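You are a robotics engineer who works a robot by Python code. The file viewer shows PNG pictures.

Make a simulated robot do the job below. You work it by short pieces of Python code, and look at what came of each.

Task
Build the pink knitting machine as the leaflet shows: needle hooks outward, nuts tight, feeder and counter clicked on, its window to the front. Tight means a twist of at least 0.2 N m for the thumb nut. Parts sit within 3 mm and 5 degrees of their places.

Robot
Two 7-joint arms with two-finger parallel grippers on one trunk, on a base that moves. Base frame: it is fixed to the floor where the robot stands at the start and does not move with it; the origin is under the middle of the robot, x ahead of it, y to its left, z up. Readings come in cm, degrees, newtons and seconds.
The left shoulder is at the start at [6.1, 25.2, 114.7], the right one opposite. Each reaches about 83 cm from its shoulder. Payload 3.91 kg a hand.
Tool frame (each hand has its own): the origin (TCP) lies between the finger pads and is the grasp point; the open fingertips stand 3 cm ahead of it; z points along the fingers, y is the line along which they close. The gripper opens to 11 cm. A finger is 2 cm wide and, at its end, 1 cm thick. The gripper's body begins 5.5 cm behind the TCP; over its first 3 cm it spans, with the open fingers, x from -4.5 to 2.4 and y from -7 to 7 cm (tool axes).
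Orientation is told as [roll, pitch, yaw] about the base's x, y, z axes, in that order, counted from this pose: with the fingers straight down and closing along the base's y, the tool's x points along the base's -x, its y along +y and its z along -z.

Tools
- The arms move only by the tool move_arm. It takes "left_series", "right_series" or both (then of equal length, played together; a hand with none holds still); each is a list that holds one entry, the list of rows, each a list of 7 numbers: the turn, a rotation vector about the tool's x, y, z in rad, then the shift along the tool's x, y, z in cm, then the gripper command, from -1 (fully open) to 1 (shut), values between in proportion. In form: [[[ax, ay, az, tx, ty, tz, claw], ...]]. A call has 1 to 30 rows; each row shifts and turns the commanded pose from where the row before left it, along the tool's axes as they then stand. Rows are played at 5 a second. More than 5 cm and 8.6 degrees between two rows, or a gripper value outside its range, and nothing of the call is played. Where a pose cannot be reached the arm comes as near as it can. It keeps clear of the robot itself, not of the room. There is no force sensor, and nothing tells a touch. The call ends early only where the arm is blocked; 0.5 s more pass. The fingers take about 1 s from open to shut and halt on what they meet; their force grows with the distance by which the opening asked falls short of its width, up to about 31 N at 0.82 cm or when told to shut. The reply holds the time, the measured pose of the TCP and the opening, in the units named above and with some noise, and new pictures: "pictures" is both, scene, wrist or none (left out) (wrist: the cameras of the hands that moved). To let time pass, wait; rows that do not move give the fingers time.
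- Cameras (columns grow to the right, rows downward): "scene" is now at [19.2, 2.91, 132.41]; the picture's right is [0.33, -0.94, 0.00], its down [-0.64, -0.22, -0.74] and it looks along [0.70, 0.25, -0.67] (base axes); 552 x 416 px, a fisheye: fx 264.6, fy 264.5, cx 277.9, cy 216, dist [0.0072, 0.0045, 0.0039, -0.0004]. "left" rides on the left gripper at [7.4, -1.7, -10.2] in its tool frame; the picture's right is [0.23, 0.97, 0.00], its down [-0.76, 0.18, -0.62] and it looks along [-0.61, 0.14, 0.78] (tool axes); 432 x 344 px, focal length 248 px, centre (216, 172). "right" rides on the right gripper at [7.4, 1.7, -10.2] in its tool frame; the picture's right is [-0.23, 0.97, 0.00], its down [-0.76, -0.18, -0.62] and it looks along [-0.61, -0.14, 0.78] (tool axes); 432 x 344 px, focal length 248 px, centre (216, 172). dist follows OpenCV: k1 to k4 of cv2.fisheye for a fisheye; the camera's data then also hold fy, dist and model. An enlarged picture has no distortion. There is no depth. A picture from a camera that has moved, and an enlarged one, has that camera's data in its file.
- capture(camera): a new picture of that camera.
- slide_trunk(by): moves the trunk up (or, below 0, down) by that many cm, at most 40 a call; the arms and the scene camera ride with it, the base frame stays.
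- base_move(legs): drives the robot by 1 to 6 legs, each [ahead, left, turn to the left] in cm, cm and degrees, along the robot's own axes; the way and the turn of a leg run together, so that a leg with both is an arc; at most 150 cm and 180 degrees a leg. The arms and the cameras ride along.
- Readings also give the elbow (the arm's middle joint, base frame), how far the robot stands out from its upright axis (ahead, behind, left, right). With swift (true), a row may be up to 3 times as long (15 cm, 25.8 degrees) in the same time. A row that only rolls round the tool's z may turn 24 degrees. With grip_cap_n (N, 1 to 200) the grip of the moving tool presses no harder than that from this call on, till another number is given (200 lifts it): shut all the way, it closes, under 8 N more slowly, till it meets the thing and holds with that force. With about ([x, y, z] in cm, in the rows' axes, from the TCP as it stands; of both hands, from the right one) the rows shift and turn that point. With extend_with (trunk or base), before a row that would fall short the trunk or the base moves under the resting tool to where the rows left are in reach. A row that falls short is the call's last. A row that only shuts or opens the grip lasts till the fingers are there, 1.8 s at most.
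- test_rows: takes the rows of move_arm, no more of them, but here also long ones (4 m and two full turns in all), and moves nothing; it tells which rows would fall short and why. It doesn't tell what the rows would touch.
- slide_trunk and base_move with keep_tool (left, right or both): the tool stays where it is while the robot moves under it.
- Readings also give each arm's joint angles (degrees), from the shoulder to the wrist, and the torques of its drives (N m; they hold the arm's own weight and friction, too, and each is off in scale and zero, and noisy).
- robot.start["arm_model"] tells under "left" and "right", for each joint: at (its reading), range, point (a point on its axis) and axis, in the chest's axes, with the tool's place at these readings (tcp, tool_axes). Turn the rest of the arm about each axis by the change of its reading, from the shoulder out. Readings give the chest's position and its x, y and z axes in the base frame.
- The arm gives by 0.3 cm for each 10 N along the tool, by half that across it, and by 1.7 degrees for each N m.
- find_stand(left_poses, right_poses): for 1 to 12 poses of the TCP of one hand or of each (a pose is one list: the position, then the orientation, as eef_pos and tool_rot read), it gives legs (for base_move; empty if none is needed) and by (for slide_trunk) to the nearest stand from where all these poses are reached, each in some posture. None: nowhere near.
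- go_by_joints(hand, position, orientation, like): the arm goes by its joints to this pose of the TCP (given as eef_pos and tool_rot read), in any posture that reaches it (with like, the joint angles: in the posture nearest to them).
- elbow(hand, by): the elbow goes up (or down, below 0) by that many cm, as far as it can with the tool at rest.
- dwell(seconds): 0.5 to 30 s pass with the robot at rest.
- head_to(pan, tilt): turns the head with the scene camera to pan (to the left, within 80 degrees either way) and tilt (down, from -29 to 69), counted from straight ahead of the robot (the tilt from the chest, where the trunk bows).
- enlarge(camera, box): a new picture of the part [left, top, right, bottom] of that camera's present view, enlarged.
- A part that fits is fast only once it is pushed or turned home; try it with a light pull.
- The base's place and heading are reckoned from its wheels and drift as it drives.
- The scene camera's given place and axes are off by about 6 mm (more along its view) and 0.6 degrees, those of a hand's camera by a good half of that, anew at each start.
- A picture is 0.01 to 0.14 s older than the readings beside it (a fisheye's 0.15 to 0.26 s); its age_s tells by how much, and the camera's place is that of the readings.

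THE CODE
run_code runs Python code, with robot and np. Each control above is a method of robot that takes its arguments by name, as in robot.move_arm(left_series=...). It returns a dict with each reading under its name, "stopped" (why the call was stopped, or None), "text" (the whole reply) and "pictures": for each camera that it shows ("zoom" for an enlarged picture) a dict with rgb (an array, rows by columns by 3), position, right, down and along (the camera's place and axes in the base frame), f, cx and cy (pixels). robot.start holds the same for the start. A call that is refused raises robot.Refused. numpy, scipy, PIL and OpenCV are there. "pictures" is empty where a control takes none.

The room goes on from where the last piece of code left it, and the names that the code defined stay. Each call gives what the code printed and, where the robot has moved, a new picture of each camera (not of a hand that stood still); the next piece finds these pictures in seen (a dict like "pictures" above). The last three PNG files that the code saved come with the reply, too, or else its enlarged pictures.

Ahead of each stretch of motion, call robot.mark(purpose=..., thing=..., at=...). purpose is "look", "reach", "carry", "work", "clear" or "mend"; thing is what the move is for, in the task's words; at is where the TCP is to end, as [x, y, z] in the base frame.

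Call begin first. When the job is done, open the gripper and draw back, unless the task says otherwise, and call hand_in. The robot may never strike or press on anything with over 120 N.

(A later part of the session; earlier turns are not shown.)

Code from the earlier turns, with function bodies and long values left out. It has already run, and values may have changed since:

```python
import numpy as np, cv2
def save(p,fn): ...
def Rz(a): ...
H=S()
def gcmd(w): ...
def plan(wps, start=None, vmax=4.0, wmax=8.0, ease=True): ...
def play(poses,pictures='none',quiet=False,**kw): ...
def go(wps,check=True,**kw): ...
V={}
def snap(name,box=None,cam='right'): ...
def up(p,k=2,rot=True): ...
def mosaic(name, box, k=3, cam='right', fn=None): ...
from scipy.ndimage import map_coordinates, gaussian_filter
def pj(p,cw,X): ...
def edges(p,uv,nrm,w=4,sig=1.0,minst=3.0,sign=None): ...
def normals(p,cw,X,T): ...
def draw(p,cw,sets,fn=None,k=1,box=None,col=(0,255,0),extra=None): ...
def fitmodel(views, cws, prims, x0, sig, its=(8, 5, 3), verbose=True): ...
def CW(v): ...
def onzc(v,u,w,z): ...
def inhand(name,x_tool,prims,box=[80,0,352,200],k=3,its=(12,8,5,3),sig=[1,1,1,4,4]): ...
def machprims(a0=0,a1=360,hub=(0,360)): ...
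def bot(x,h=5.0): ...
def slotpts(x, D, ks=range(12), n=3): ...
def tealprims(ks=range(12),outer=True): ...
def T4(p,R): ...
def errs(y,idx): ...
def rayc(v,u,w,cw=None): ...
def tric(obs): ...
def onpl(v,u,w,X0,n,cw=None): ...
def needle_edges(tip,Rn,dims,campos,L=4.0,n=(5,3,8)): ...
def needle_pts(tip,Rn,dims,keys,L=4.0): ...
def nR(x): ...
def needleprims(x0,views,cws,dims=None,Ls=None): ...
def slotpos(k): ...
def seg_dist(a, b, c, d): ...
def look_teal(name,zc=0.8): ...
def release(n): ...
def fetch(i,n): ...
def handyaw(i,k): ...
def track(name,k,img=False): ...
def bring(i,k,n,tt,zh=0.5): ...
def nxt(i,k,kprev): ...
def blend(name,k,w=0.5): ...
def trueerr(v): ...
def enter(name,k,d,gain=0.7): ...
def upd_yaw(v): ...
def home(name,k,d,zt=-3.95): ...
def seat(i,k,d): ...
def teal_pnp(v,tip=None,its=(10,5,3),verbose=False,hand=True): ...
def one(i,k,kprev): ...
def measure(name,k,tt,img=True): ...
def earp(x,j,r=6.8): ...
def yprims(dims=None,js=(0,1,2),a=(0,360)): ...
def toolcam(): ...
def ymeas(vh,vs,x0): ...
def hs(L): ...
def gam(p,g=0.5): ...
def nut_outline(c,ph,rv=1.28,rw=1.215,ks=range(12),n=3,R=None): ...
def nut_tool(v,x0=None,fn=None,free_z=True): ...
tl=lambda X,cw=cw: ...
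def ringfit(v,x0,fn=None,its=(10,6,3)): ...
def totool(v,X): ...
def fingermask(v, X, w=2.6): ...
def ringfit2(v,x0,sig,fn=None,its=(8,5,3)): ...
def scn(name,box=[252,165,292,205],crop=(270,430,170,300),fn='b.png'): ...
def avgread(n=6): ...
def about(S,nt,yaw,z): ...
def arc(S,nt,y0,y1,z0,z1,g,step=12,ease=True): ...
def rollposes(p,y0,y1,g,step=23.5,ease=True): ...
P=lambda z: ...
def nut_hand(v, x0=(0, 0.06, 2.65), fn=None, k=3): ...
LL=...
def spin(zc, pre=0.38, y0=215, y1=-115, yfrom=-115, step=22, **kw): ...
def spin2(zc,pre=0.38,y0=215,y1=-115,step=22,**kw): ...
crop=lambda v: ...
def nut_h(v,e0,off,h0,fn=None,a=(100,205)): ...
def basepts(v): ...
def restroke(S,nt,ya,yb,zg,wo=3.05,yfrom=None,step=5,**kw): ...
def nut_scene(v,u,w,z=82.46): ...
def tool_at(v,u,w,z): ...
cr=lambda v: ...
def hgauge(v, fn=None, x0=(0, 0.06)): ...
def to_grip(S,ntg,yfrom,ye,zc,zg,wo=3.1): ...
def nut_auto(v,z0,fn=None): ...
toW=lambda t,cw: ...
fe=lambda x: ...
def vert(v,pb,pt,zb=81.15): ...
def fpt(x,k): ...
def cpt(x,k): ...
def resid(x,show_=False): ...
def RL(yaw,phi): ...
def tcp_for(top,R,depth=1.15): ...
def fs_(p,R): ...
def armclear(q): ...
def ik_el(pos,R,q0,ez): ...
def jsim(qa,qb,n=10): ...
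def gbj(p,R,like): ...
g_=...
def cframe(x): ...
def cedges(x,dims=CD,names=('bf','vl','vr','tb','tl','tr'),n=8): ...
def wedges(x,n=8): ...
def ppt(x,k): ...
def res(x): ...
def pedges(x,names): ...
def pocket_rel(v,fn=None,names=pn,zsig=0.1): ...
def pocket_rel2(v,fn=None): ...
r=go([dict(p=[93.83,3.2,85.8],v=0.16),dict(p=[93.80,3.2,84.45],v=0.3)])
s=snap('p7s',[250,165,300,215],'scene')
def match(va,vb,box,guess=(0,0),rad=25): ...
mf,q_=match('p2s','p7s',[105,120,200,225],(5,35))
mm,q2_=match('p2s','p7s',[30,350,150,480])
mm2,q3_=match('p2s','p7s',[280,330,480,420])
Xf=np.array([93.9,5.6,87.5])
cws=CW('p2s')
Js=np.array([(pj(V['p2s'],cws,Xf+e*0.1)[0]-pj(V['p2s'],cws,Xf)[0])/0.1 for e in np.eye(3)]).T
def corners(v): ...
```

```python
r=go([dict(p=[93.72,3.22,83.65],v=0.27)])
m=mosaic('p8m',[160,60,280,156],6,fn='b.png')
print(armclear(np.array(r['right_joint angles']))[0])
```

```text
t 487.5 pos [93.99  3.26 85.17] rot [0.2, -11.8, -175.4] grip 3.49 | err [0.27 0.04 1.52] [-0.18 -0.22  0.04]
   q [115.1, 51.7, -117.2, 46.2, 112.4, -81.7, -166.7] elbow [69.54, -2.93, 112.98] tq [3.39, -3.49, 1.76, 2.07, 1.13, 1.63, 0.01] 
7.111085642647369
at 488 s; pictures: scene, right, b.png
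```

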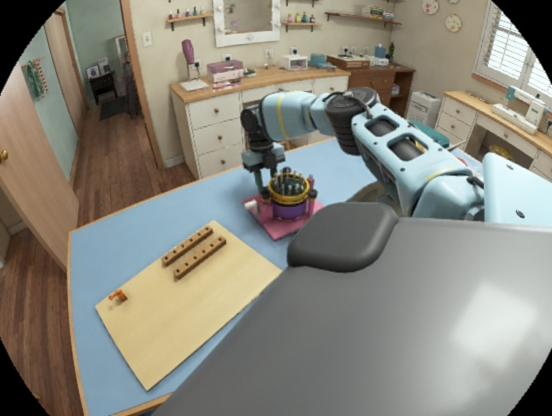

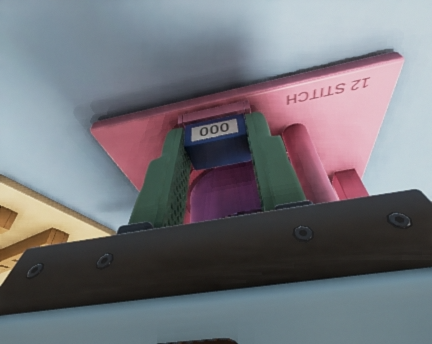

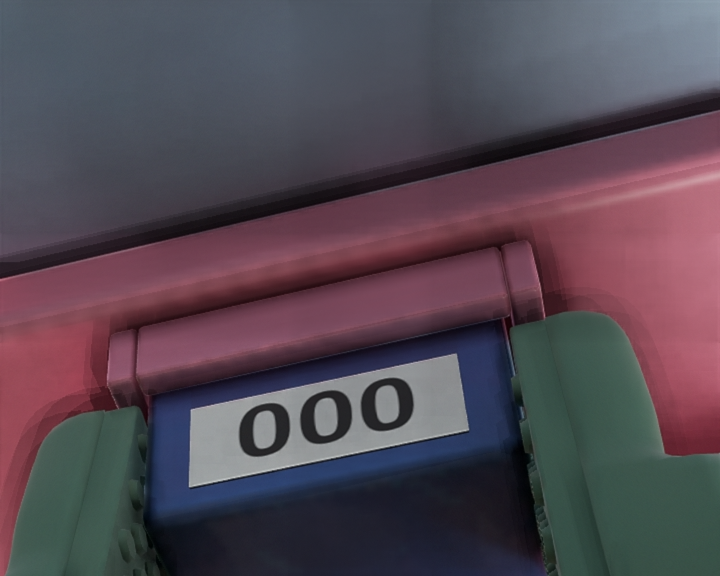

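```python
r=go([dict(p=[93.88,3.25,85.0],v=0.45),dict(p=[93.92,3.25,85.65],v=0.25)])
m=mosaic('p9m',[160,60,280,156],6,fn='b.png')
```

```text
t 489.1 pos [94.09  3.22 85.51] rot [0.2, -12.0, -175.1] grip 3.5 | err [ 0.17 -0.03 -0.14] [-0.19 -0.02  0.34]
   q [115.7, 52.3, -116.7, 47.3, 111.7, -82.4, -166.2] elbow [69.19, -3.38, 113.44] tq [18.78, -0.15, 6.62, -2.43, 0.28, 0.14, 0.09]
at 489 s; pictures: scene, right, b.png
```

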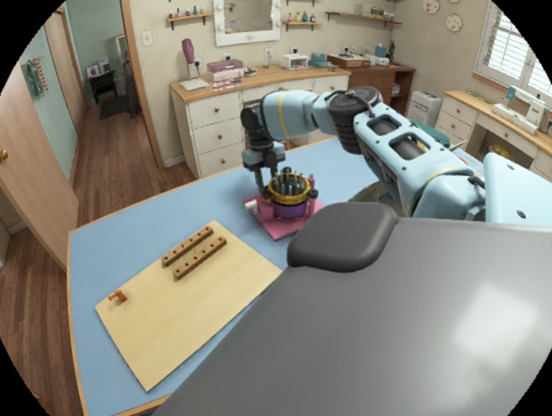

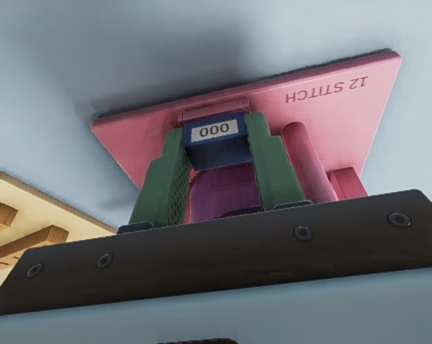

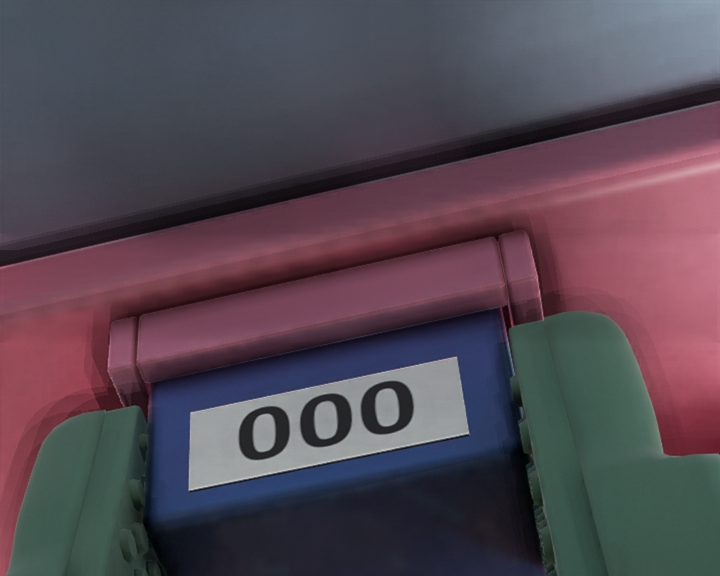

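```python
robot.mark(purpose='work',thing='counter',at=[93.3,3.15,86.9])
Rp=H.R.copy(); gp=gcmd(0.8)
ps=[(np.array([93.88,3.22,85.3]),Rp,1.0),(np.array([93.86,3.22,85.1]),Rp,1.0),(np.array([93.86,3.22,85.1]),Rp,gcmd(4.2))]
ps+=plan([dict(p=[93.8,3.2,87.7],v=1.0),dict(p=[93.15,3.12,87.7],g=gp,t=4),dict(p=[93.1,3.12,86.75],v=0.35)],start=ps[-1],ease=False)
r=play(ps)
m=mosaic('p10m',[160,50,280,146],6,fn='b.png')
s=snap('p10s',[250,165,300,215],'scene'); save(up(gam(s,0.7),1.5,False),'a.png')
```

```text
t 492.3 pos [93.1   2.99 86.97] rot [-0.1, -11.7, -175.3] grip 0.83 | err [ 0.   -0.13  0.22] [ 0.12 -0.29  0.08]
   q [117.7, 55.6, -115.3, 53.1, 109.3, -83.2, -163.0] elbow [69.01, -5.15, 114.22] tq [13.86, -1.3, 5.52, -2.17, 0.13, 0.16, -0.05]
at 492 s; pictures: scene, right, b.png, a.png
```

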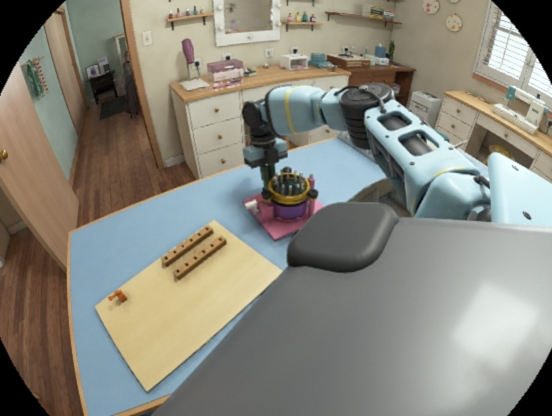

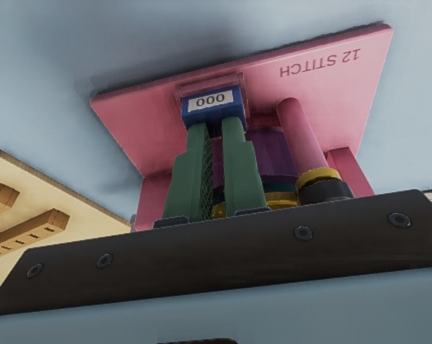

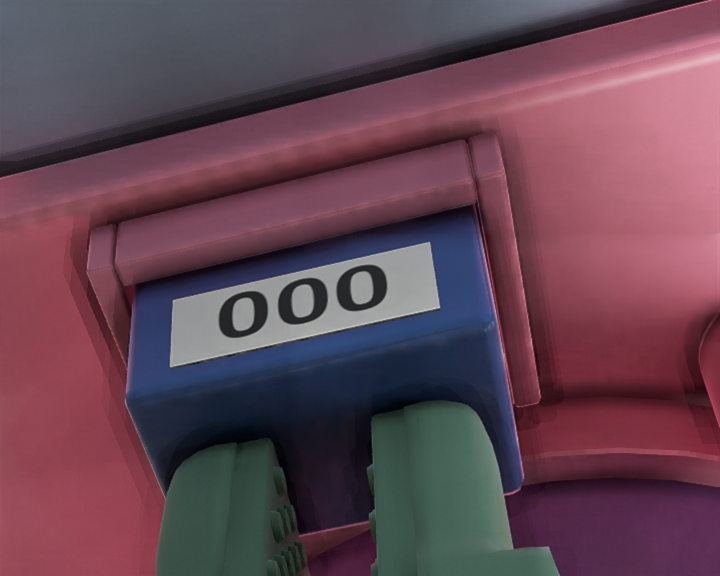

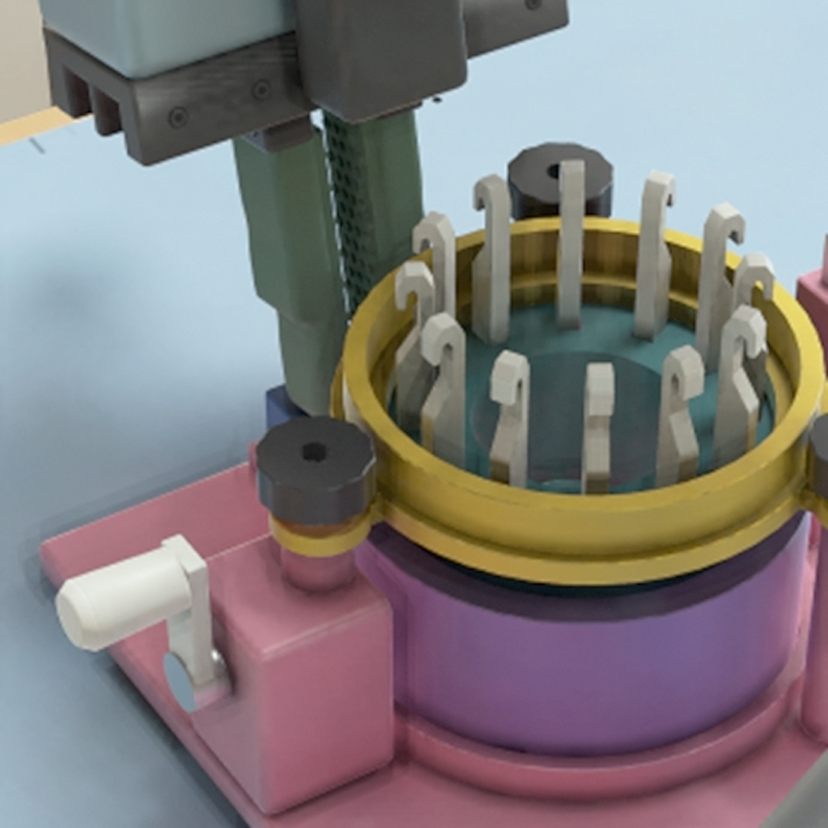

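```python
def gap(v):
    # px between the rim's inner edge and the window, along the middle of the face
    im=np.asarray(V[v]['rgb']).astype(float); out=[]
    for u in (230,260,350,380):
        col=gaussian_filter(im[:,u-3:u+4].mean(1),(0.8,0)); br=col[:,2]-col[:,0]; ys=np.arange(150,430)
        y1=ys[np.argmax(br[ys]>4)]; y1=y1-1+(4-br[y1-1])/(br[y1]-br[y1-1])
        g=col[:,1]; yy=np.arange(int(y1)+6,int(y1)+70); dg=np.gradient(g); y2=yy[np.argmax(dg[yy])]; y2=y2+0.5*(dg[y2-1]-dg[y2+1])/(dg[y2-1]-2*dg[y2]+dg[y2+1]); out.append(y2-y1)
    return np.round(out,1),round(float(np.mean(out)),1)
for v in ['p4m','p5m','p7m','p8m','p9m','p10m']: print(v,gap(v))
r=go([dict(p=[93.05,3.15,84.55],v=0.35)])
m=mosaic('p11m',[160,50,280,146],6,fn='b.png'); print(gap('p11m'))
```

```text
p4m (array([34.7, 51.7, 37.4, 54. ]), 44.4)
p5m (array([30.3, 41.2, 28.1, 44.8]), 36.1)
p7m (array([30.7, 28.6, 25.1, 41.8]), 31.5)
p8m (array([30.2, 49.2, 37.1, 37.5]), 38.5)
p9m (array([10.1, 44.4, 40.2, 40.6]), 33.8)
p10m (array([20.9, 21.9, 24.6, 24.5]), 23.0)
t 494.0 pos [93.1   2.99 86.95] rot [0.1, -11.5, -175.5] grip 0.83 | err [ 0.05 -0.16  2.4 ] [-0.06 -0.51 -0.08]
   q [116.5, 54.1, -116.2, 50.4, 110.6, -82.5, -164.4] elbow [69.08, -4.42, 114.29] tq [-4.54, -4.08, -1.56, 1.74, 0.29, 3.51, -0.01] 
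(array([21.2, 21.7, 24.6, 23.1]), 22.6)
at 494 s; pictures: scene, left, b.png
```

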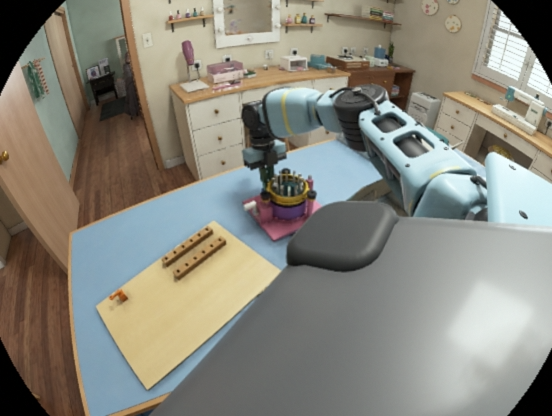

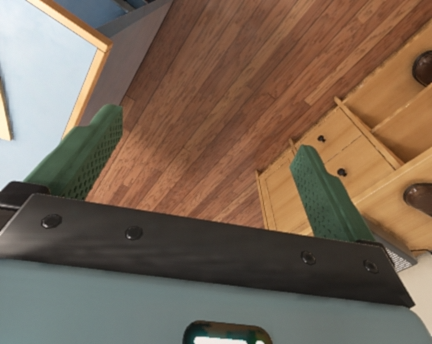

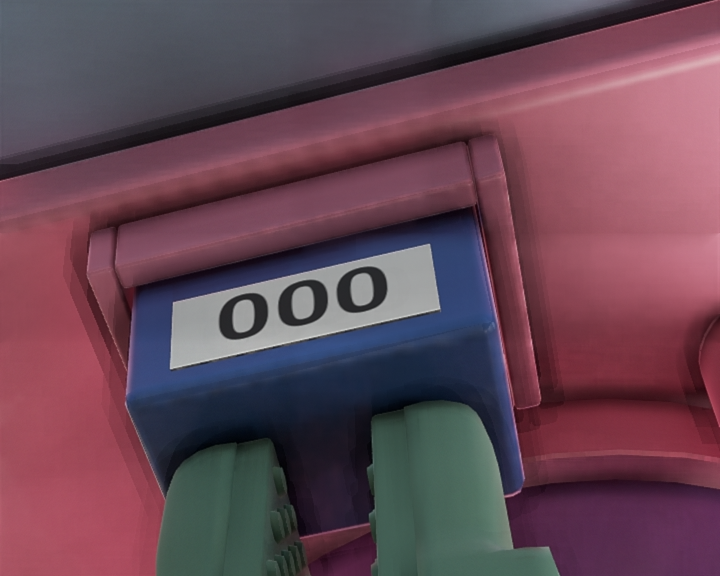

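```python
ps=plan([dict(p=[93.1,3.15,86.9],v=0.8),dict(p=[93.15,3.15,87.7],v=0.8),dict(p=[93.8,3.2,87.6],g=gcmd(4.4),t=4),dict(p=[93.82,3.2,85.95],v=0.6)],ease=False)
ps+=[(ps[-1][0],Rp,gcmd(4.0)),(ps[-1][0],Rp,1.0)]
r=play(ps)
m=mosaic('p12m',[160,60,280,156],6,fn='a.png')
r=go([dict(p=H.pos+[0,0,0.5],v=0.17)])
m=mosaic('p13m',[160,60,280,156],6,fn='b.png')
save(hs([V['p12m']['rgb'],V['p13m']['rgb']]),'b.png')
```

```text
t 497.5 pos [93.85  3.15 85.88] rot [0.2, -11.9, -175.4] grip 3.52 | err [ 0.03 -0.05 -0.07] [-0.19 -0.12  0.04]
   q [114.7, 53.1, -114.3, 48.3, 109.8, -82.9, -165.1] elbow [69.17, -4.25, 113.67] tq [16.67, -0.53, 5.79, -2.14, 0.45, -0.54, -0.06] 
t 498.6 pos [93.79  3.15 86.53] rot [0.2, -11.9, -175.4] grip 3.52 | err [-0.03 -0.05  0.08] [-0.19 -0.12  0.04]
   q [115.1, 53.2, -114.1, 48.4, 109.6, -83.5, -165.1] elbow [69.08, -4.18, 113.7] tq [17.41, -0.57, 6.06, -2.73, 0.14, -0.29, -0.07]
at 499 s; pictures: scene, right, left, a.png, b.png
```

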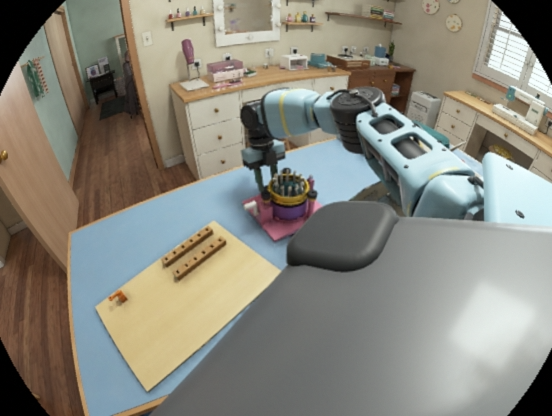

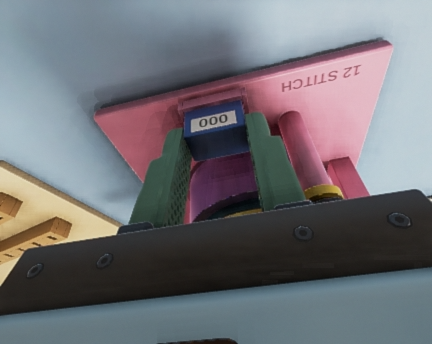

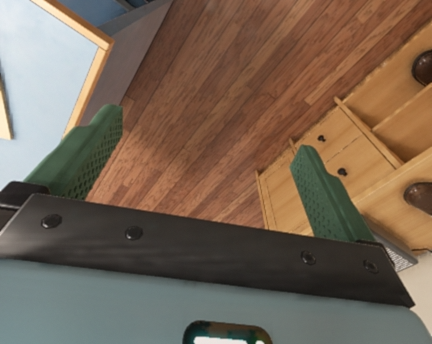

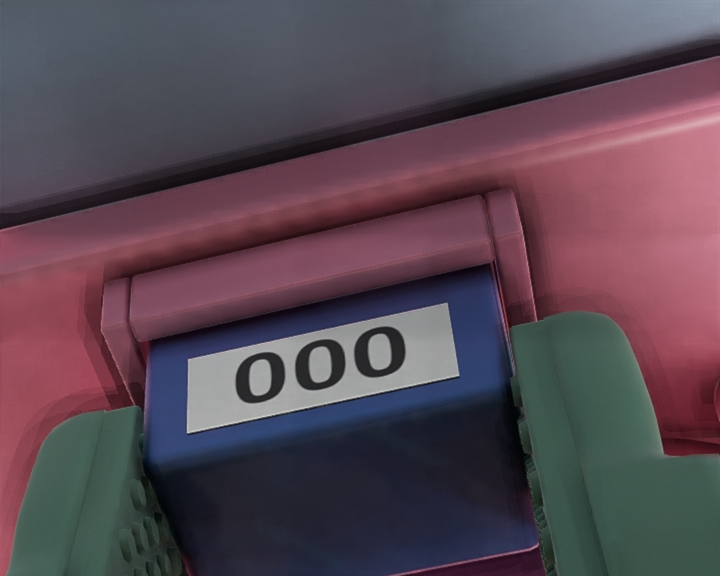

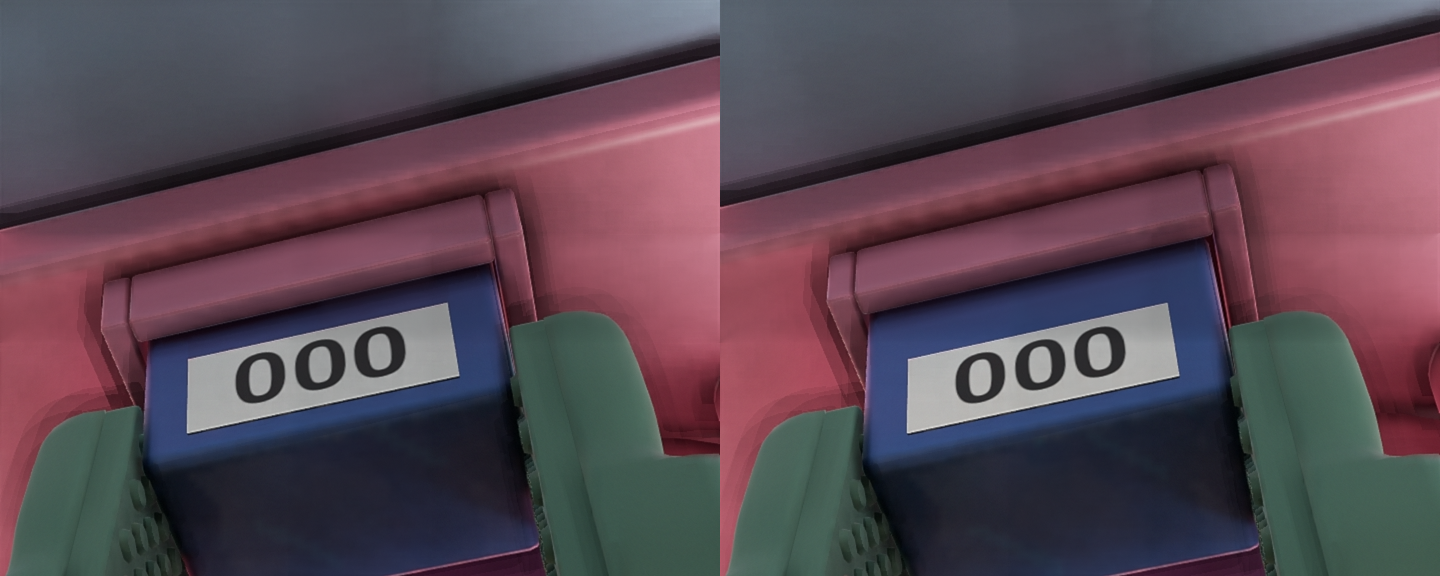

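```python
def seatfit(v,zrel=-0.76,fn=None,pk0=None):
    g=v+'g'; V[g]=gam(V[v],0.6); cw=CW(v); im=np.asarray(V[v]['rgb']).astype(float)
    # window corners from its bright, grey area
    mk=((im.min(2)>0.55*np.percentile(im.min(2),99))&(im.max(2)-im.min(2)<30)).astype(np.uint8)
    n,lab,st,ce=cv2.connectedComponentsWithStats(cv2.morphologyEx(mk,cv2.MORPH_CLOSE,np.ones((5,5),np.uint8)))
    k=[i for i in range(1,n) if 200<st[i,2]<330 and 90<st[i,3]<170]; k=max(k,key=lambda i:st[i,4]); ys,xs=np.nonzero(lab==k)
    cen=np.array([(xs.min()+xs.max()+1)/2,(ys.min()+ys.max()+1)/2])
    # place the pocket-frame so that the window centre falls there
    zr=82.29; Wc=onzc(v,*cen,zr+zrel+1.62); c=Wc-Rz(5.3)@np.array([1.03,0,1.62])
    xc=fitmodel([g],[cw],[(wedges,)],[*c,0,0,5.3],[.3,.3,.001,.01,.01,.5],its=(8,4,3),verbose=False)
    names=[(('ob',1,1),('ob',1,-1),0.1,0.9,10),(('it',1,1),('it',1,-1),0.15,0.85,10),(('ob',1,1),('ot',1,1),0.2,0.8,4),(('ob',1,-1),('ot',1,-1),0.2,0.8,4),(('ot',1,-1),('ot',-1,-1),0.03,0.2,3),(('ot',1,1),('ot',-1,1),0.03,0.15,3)]
    best=None
    for dx in (0,0.1,0.2,0.3):
        xp=fitmodel([g],[cw],[(lambda x:pedges(x,names),)],[xc[0]+dx,xc[1],zr,5.3],[.3,.3,.001,.5],its=(8,4,3),verbose=False)
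        X,T=pedges(xp,names); uv,nr=normals(V[g],cw,X,T); e_,ok=edges(V[g],uv,nr,4,minst=1); sc=np.where(ok,np.minimum(np.abs(((uv-e_)*nr).sum(1)),3),3).mean()
        if best is None or sc<best[0]: best=(sc,xp)
    xp=best[1]; print(v,'counter-pocket (u,v)',(Rz(-5.3)@(xc[:3]-xp[:3]))[:2].round(3),'yaw',round(xc[5]-xp[3],2),'sc',round(best[0],2))
    return draw(V[g],cw,[pedges(xp,names)[0],wedges(xc)[0]],fn,0.8)
ims=[]
for v in ['p4m','p5m','p6m','p7m','p8m','p9m','p10m','p11m','p12m','p13m']:
    try: ims.append(seatfit(v))
    except Exception as e: print(v,e)
save(np.vstack([hs(ims[1:4]),hs(ims[6:9])]),'a.png')
save(hs([cv2.resize(g_(LL[545:615,955:1030]),None,fx=9,fy=9,interpolation=cv2.INTER_CUBIC),cv2.resize(g_(LL[830:900,440:515]),None,fx=9,fy=9,interpolation=cv2.INTER_CUBIC)]),'b.png')
```

```text
p4m counter-pocket (u,v) [-0.14  0.06] yaw -0.05 sc 0.71
p5m counter-pocket (u,v) [0.02 0.01] yaw 0.16 sc 0.8
p6m counter-pocket (u,v) [-0.29  0.08] yaw -0.03 sc 0.77
p7m counter-pocket (u,v) [0.07 0.06] yaw -0.14 sc 0.51
p8m counter-pocket (u,v) [0. 0.] yaw 0.0 sc 3.0
p9m counter-pocket (u,v) [0. 0.] yaw 0.23 sc 3.0
p10m counter-pocket (u,v) [0.04 0.01] yaw -0.46 sc 0.29
p11m counter-pocket (u,v) [0.04 0.01] yaw -0.42 sc 0.32
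p12m counter-pocket (u,v) [0.02 0.01] yaw -0.41 sc 0.42
p13m counter-pocket (u,v) [-0.39  0.06] yaw -0.17 sc 0.87
Traceback (most recent call last):
  File "code205", line 24, in <module>
    save(hs([cv2.resize(g_(LL[545:615,955:1030]),None,fx=9,fy=9,interpolation=cv2.INTER_CUBIC),cv2.resize(g_(LL[830:900,440:515]),None,fx=9,fy=9,interpolation=cv2.INTER_CUBIC)]),'b.png')
                        ~~^^^^^^^^^^^^^^^^^^^^^^
TypeError: 'float' object is not callable
at 499 s; pictures: a.png
```

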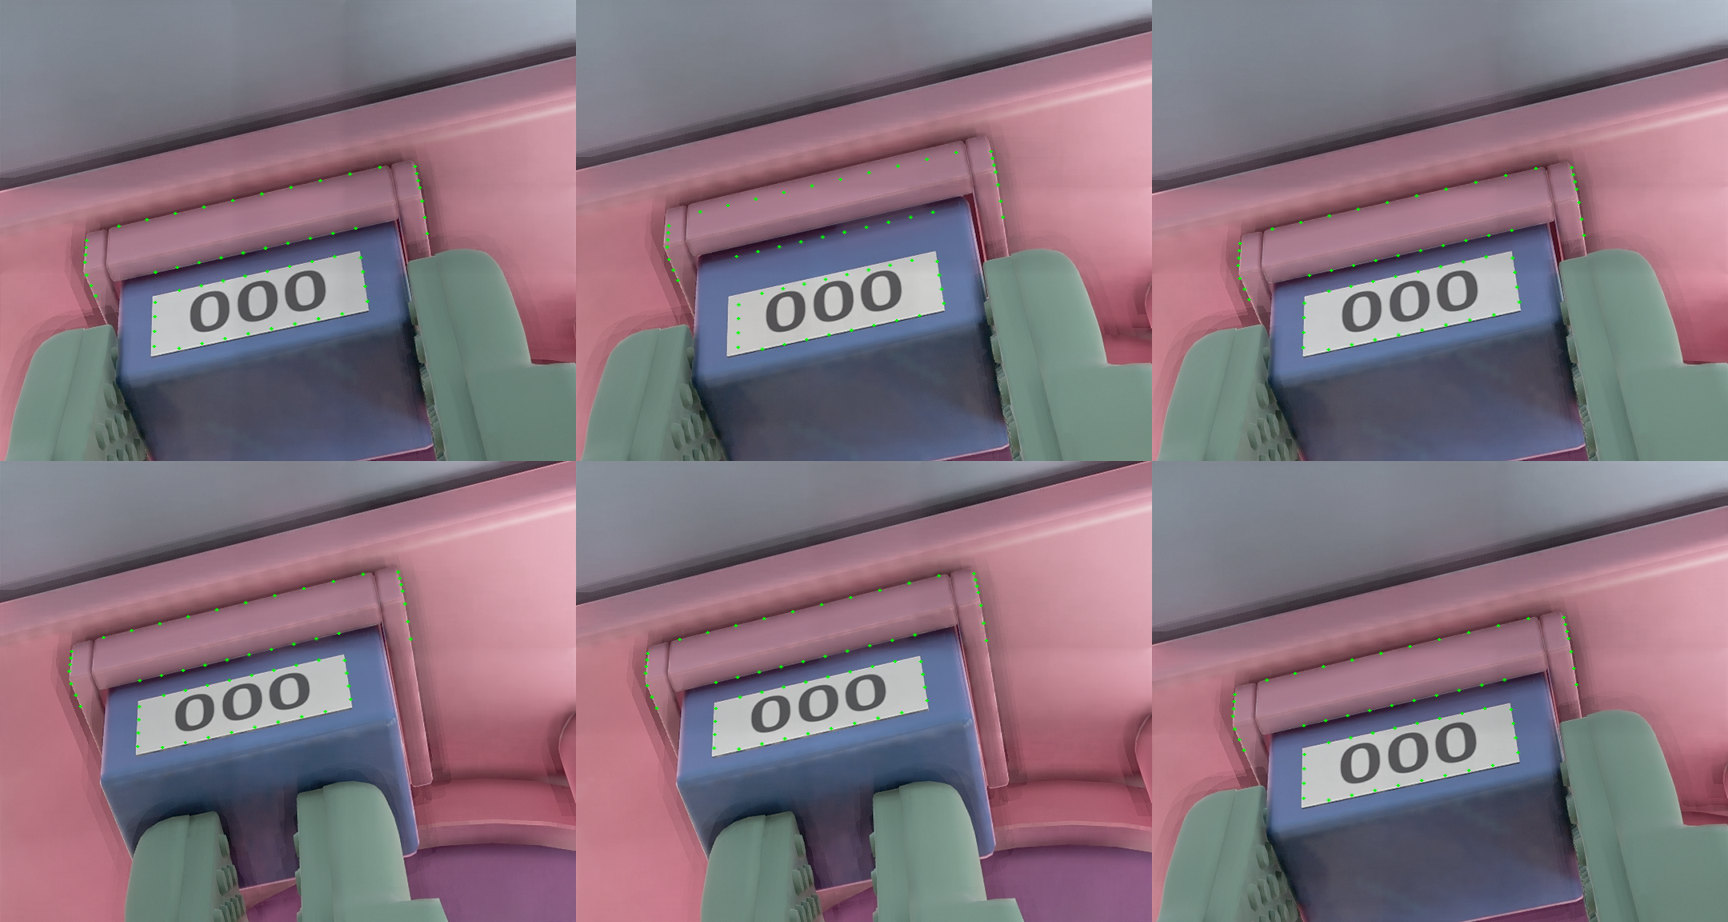

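```python
p_n=np.array([93.82,3.2,85.97])
r=go([dict(p=p_n,v=0.2),dict(p=p_n+[-0.03,0,-1.1],v=0.28)])
m=mosaic('p14m',[160,60,280,156],6,fn='a.png')
r=play([(p_n+[0,0,-0.6],Rp,1.0),(p_n+[0,0,-0.25],Rp,1.0),(p_n+[0,0,-0.25],Rp,gcmd(3.95)),(p_n+[0,-0.03,0.0],Rp,gcmd(3.95))],quiet=True)
r=play([(H.pos,Rp,1.0)],grip_cap_n=1.5)
m=mosaic('p15m',[160,60,280,156],6,fn='a.png')
```

```text
t 500.3 pos [93.82  3.12 86.01] rot [0.2, -12.0, -175.5] grip 3.52 | err [ 0.03 -0.08  1.14] [-0.2  -0.02 -0.06]
   q [113.7, 52.4, -113.4, 46.6, 109.7, -83.3, -166.0] elbow [69.18, -3.25, 113.25] tq [7.9, -1.11, 2.74, -1.23, 0.07, 1.19, -0.05] 
t 502.8 pos [93.93  3.24 85.93] rot [0.2, -12.0, -175.4] grip 3.56 | err [ 0.11  0.07 -0.04] [-0.19 -0.02  0.04]
   q [116.6, 52.7, -117.4, 48.2, 111.9, -82.4, -165.6] elbow [69.42, -3.7, 113.55] tq [17.22, 0.3, 5.84, -3.06, -0.01, -0.22, -0.05]
at 503 s; pictures: scene, right, a.png
```

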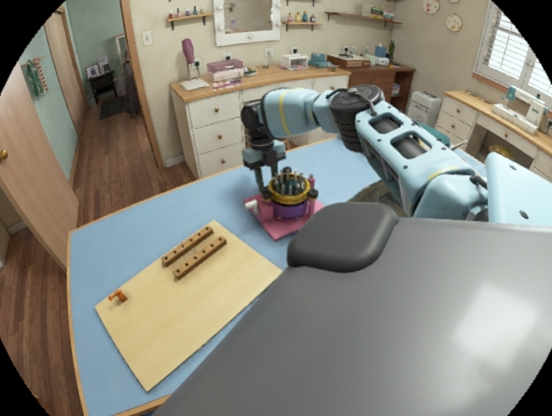

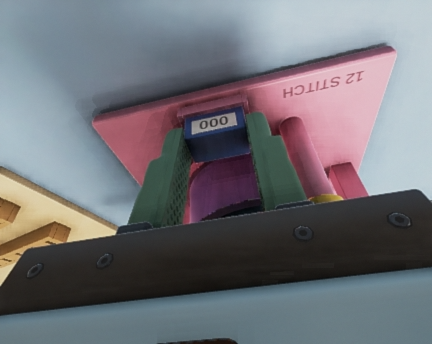

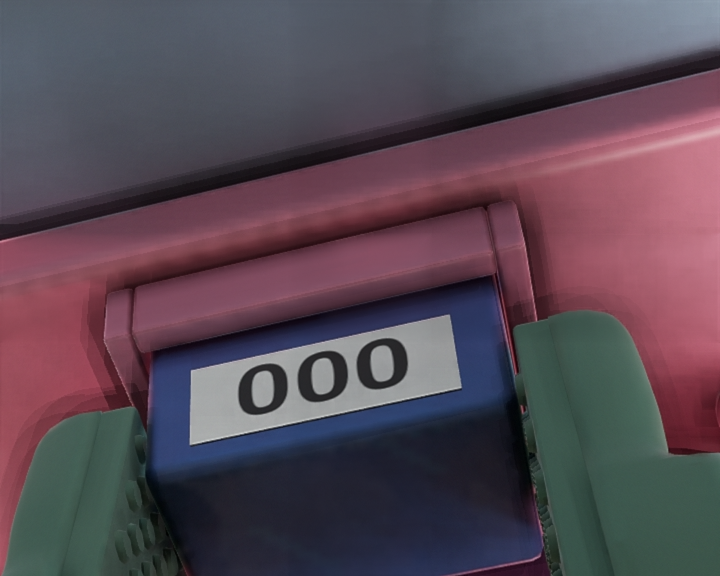

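```python
r=go([dict(p=H.pos+[0,0,0.5],v=0.17)])
m=mosaic('p16m',[160,60,280,156],6,fn='b.png')
save(hs([V['p15m']['rgb'],V['p16m']['rgb']]),'b.png')
for v in ['p14m','p15m','p16m']: _=seatfit(v)
```

```text
t 503.9 pos [93.85  3.24 86.34] rot [0.3, -11.9, -175.4] grip 3.57 | err [ 0.03  0.07 -0.13] [-0.28 -0.12  0.06]
   q [117.4, 53.1, -117.3, 48.9, 111.4, -83.0, -165.1] elbow [69.45, -4.09, 113.87] tq [17.43, -0.47, 5.73, -3.41, 0.17, -0.29, -0.04] 
p14m counter-pocket (u,v) [0.03 0.01] yaw -0.47 sc 0.36
p15m counter-pocket (u,v) [0.01 0.  ] yaw -0.16 sc 0.64
p16m counter-pocket (u,v) [-0.34  0.06] yaw -0.59 sc 0.4
at 504 s; pictures: scene, right, b.png
```

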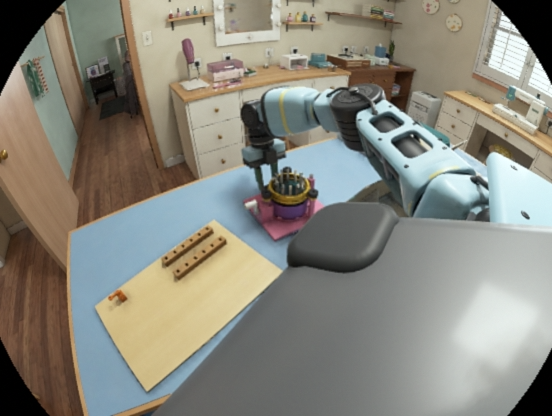

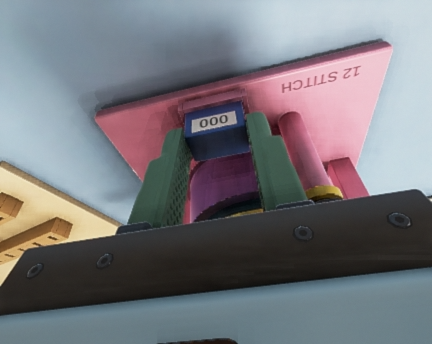

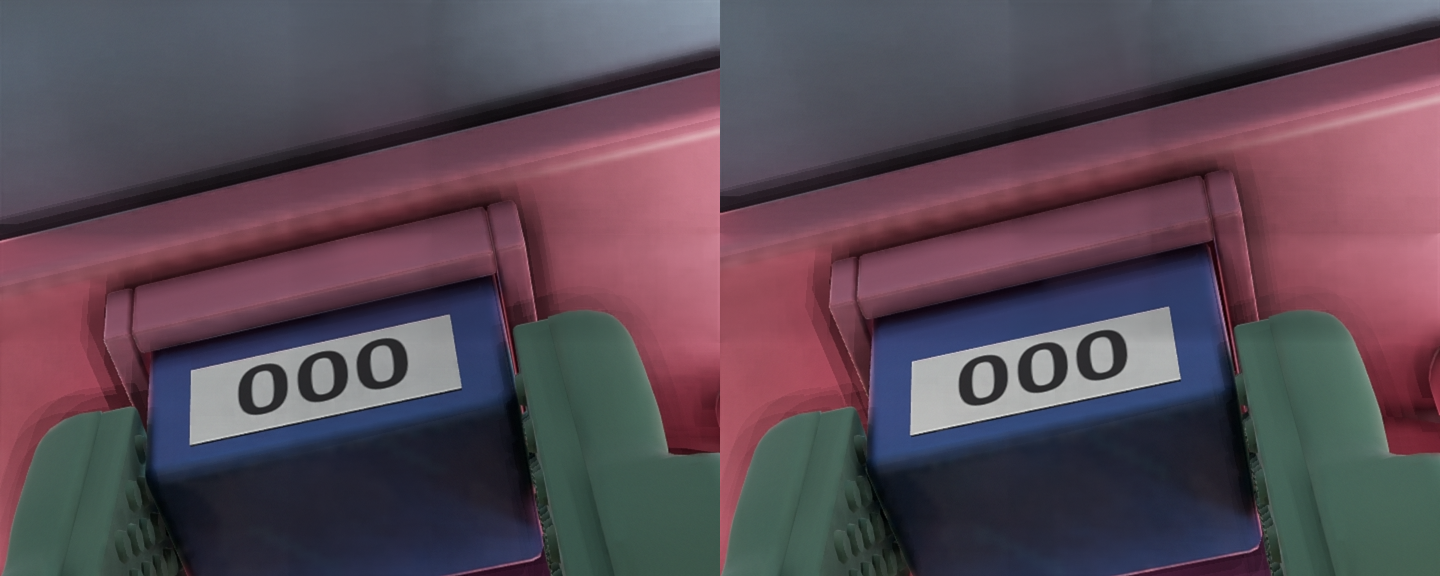

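```python
gg=lambda a:(255*(a.astype(np.float32)/255)**0.6).astype(np.uint8)
L7=np.asarray(V['L7']['rgb']).astype(np.uint8)[::-1,::-1]
save(hs([cv2.resize(gg(LL[545:635,950:1035]),None,fx=8,fy=8,interpolation=cv2.INTER_CUBIC),cv2.resize(gg(LL[825:915,435:520]),None,fx=8,fy=8,interpolation=cv2.INTER_CUBIC)]),'a.png')
save(cv2.resize(gg(L7[40:330,80:380]),None,fx=4,fy=4,interpolation=cv2.INTER_CUBIC),'b.png')
print([k for k in V if k.startswith('M') or k.startswith('L')])
```

```text
['L00', 'L01', 'L02', 'L03', 'L10', 'L11', 'L12', 'L13', 'L20', 'L21', 'L22', 'L23', 'Lf', 'La', 'L7', 'L5', 'M00', 'M01', 'M10', 'M11']
at 504 s; pictures: a.png, b.png
```

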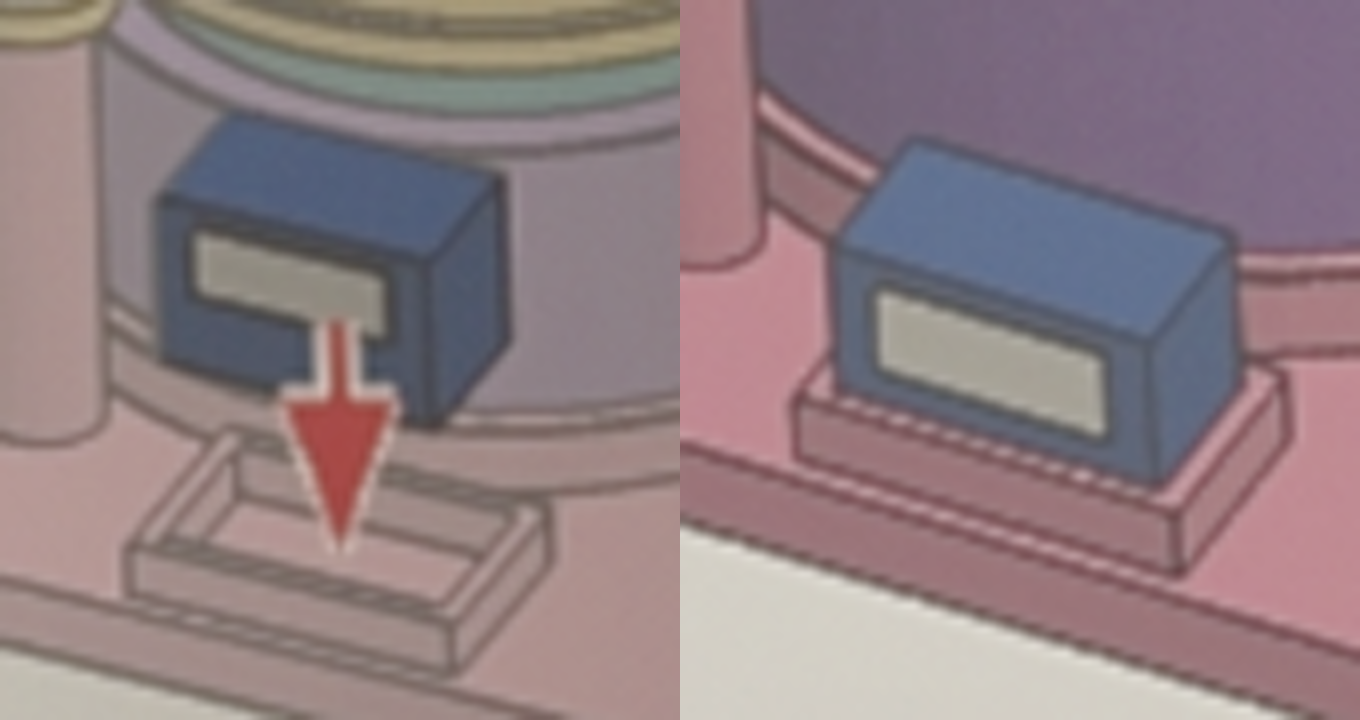

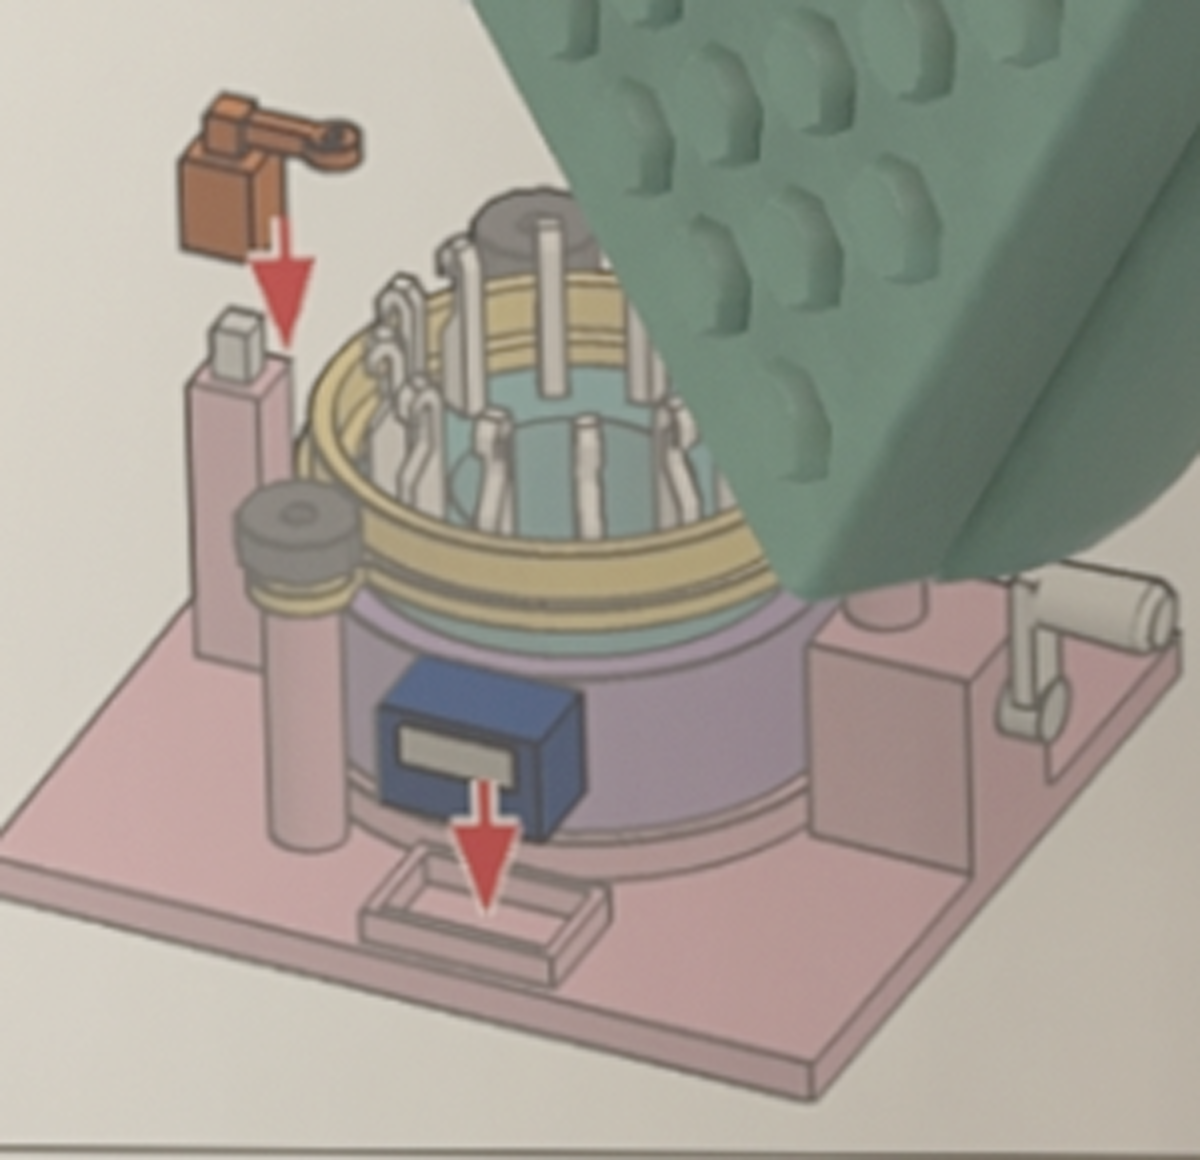

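```python
robot.mark(purpose='mend',thing='counter',at=[93.85,3.2,85.9])
def rise(v,ref='p14m'):
    a,q1=match(ref,v,[90,175,540,300] if False else [440,180,540,262],(0,-8),rad=45); a2,_=match(ref,v,[92,272,190,345],(0,-8),rad=45); b,q2=match(ref,v,[225,320,425,420],(0,0),rad=30)
    d=(a+a2)/2-b; return np.round([d[0],d[1]],1), round(-d[1]/60,3), b.round(1)
for v in ['p5m','p7m','p12m','p15m','p16m']: print(v,rise(v))
r=play([(H.pos,Rp,1.0)],grip_cap_n=200,quiet=True)
k=0
for zc_ in (86.2,86.05,85.92,85.8,85.65):
    r=play([(np.array([93.82,3.18,zc_]),Rp,1.0)],quiet=True); k+=1
    mosaic('q%d'%k,[160,60,280,156],6,fn='a.png'); print(zc_,r['right_eef_pos'],r['right_joint torques'],r['right_grip_width'],rise('q%d'%k))
```

```text
p5m (array([ 2.1, -1. ]), np.float64(0.017), array([ 1.7, 11.7]))
p7m (array([6.8, 1.1]), np.float64(-0.018), array([ 1.7, 11.7]))
p12m (array([ 0.1, -0.2]), np.float64(0.004), array([-0., -0.]))
p15m (array([ 0.2, -0.8]), np.float64(0.014), array([ 2.4, 11.8]))
p16m (array([  1.1, -24.1]), np.float64(0.401), array([2.4, 2.8]))
86.2 [93.84, 3.19, 86.05] [17.04, -0.43, 5.79, -3.04, -0.03, -0.16, -0.05] 3.48 (array([  1.3, -15.6]), np.float64(0.26), array([2.2, 2.8]))
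86.05 [93.92, 3.19, 85.95] [16.72, -0.87, 5.9, -3.21, 0.07, -0.25, -0.09] 3.48 (array([ 2.7, -3.5]), np.float64(0.058), array([2.2, 2.8]))
85.92 [93.92, 3.19, 85.94] [14.58, -0.7, 5.26, -2.33, 0.11, -0.05, -0.05] 3.48 (array([ 2.7, -1.5]), np.float64(0.025), array([2.2, 2.8]))
85.8 [93.92, 3.2, 85.94] [15.28, -0.52, 4.7, -2.4, 0.01, -0.05, -0.07] 3.48 (array([ 2.9, -1.4]), np.float64(0.024), array([2.2, 2.8]))
85.65 [93.91, 3.19, 85.94] [13.08, 0.44, 4.41, -2.08, -0.05, 0.04, -0.04] 3.48 (array([ 3. , -1.5]), np.float64(0.025), array([2.2, 2.8]))
at 507 s; pictures: scene, right, a.png
```

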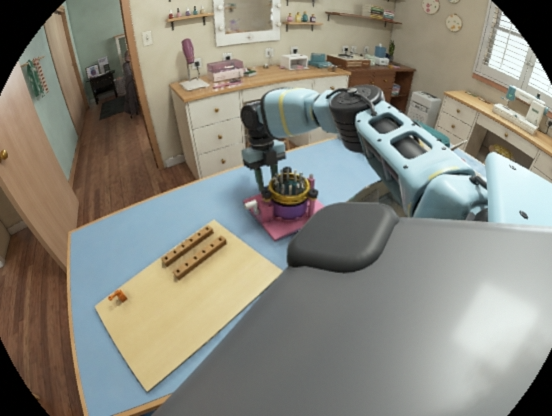

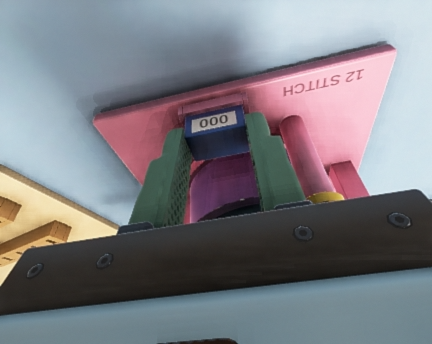

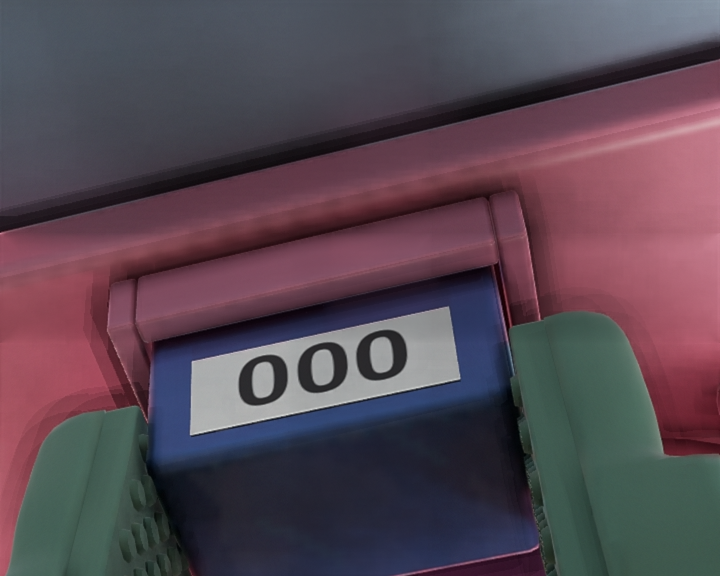

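```python
for zc_ in (85.1,85.8,85.95,86.05,86.15,86.25):
    r=play([(np.array([93.82,3.17,zc_]),Rp,1.0)],quiet=True); k+=1
    mosaic('q%d'%k,[160,60,280,156],6,fn='a.png'); rr=rise('q%d'%k); print(zc_,r['right_eef_pos'],r['right_joint torques'],r['right_grip_width'],rr)
    if rr[1]>0.12: break
```

```text
85.1 [93.91, 3.18, 85.92] [8.09, -0.16, 2.41, -1.33, 0.05, 0.66, -0.08] 3.48 (array([ 2.9, -0.9]), np.float64(0.015), array([2.2, 2.8]))
85.8 [93.91, 3.18, 85.94] [13.25, 0.46, 4.42, -1.85, -0.16, 0.04, -0.05] 3.48 (array([ 2.9, -1.5]), np.float64(0.024), array([2.2, 2.8]))
85.95 [93.91, 3.18, 85.94] [15.87, 1.04, 5.17, -2.49, -0.25, -0.49, 0.05] 3.48 (array([ 2.9, -1.9]), np.float64(0.032), array([2.2, 2.8]))
86.05 [93.87, 3.05, 85.87] [17.23, 0.62, 5.4, -2.97, -0.19, -0.24, 0.01] 3.48 (array([-2.7,  1.6]), np.float64(-0.027), array([2.2, 2.8]))
86.15 [94.0, 3.1, 86.03] [16.79, 0.06, 6.0, -3.74, -0.26, -0.27, -0.07] 3.48 (array([-3.1, -1.1]), np.float64(0.019), array([2.2, 2.8]))
86.25 [94.0, 3.09, 86.03] [16.94, 0.11, 5.54, -3.83, -0.37, -0.16, 0.0] 3.48 (array([-2.7, -1.8]), np.float64(0.03), array([2.1, 2.8]))
at 510 s; pictures: scene, a.png
```

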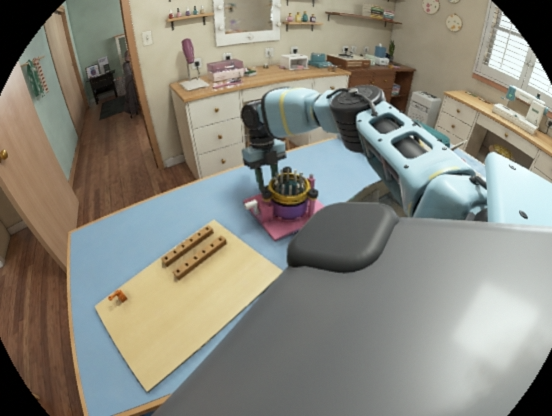

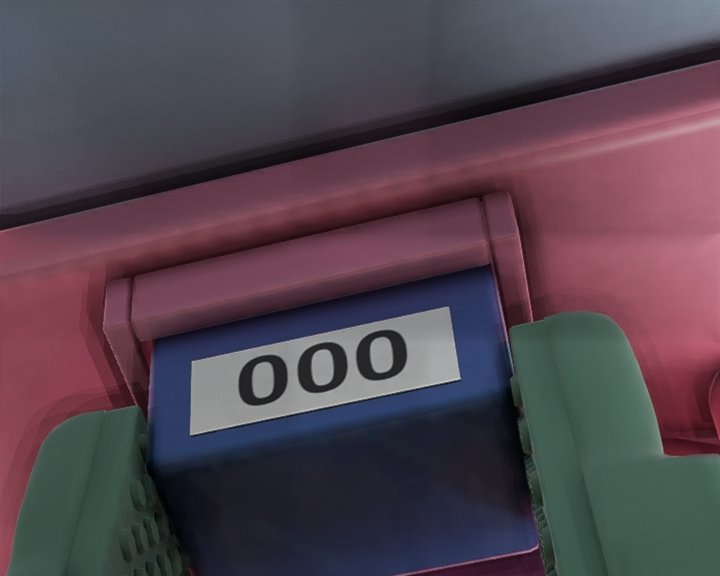

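```python
robot.mark(purpose='mend',thing='counter',at=[93.1,3.15,86.95])
ps=[(np.array([93.82,3.19,85.95]),Rp,1.0),(np.array([93.82,3.19,85.95]),Rp,gcmd(4.2))]
ps+=plan([dict(p=[93.8,3.2,87.7],v=0.9),dict(p=[93.15,3.17,87.7],g=gp,t=4),dict(p=[93.08,3.17,86.85],v=0.4),dict(p=[92.95,3.2,84.4],v=0.4)],start=ps[-1],ease=False)
r=play(ps)
m=mosaic('p17m',[160,50,280,146],6,fn='a.png'); _=seatfit('p17m')
ps=plan([dict(p=[93.1,3.17,86.9],v=0.8),dict(p=[93.15,3.15,87.7],v=0.8),dict(p=[93.8,3.15,87.6],g=gcmd(4.3),t=4),dict(p=[93.82,3.15,86.0],v=0.6)],ease=False)
r=play(ps); m=mosaic('p18m',[160,60,280,156],6,fn='b.png'); print(rise('p18m')); _=seatfit('p18m')
```

```text
t 513.4 pos [93.17  3.06 86.89] rot [0.2, -10.5, -175.5] grip 0.87 | err [ 0.22 -0.14  2.49] [-0.08 -1.51 -0.06]
   q [117.7, 55.0, -116.8, 52.5, 110.0, -81.3, -163.2] elbow [68.93, -5.15, 114.48] tq [-7.59, -3.96, -3.53, 3.87, 1.21, 1.61, 0.06] 
p17m counter-pocket (u,v) [0.04 0.01] yaw -0.39 sc 0.43
t 516.2 pos [93.84  3.4  86.14] rot [0.1, -12.1, -175.5] grip 4.28 | err [0.02 0.25 0.14] [-0.11  0.09 -0.08]
   q [115.3, 52.9, -114.6, 48.0, 110.3, -83.3, -165.3] elbow [69.15, -3.67, 113.44] tq [17.35, 0.87, 5.58, -2.54, -0.04, -0.15, 0.0] 
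(array([-0.2,  0.6]), np.float64(-0.01), array([21. , -7.2]))
p18m counter-pocket (u,v) [0.02 0.01] yaw -0.47 sc 0.36
at 516 s; pictures: scene, right, a.png, b.png
```

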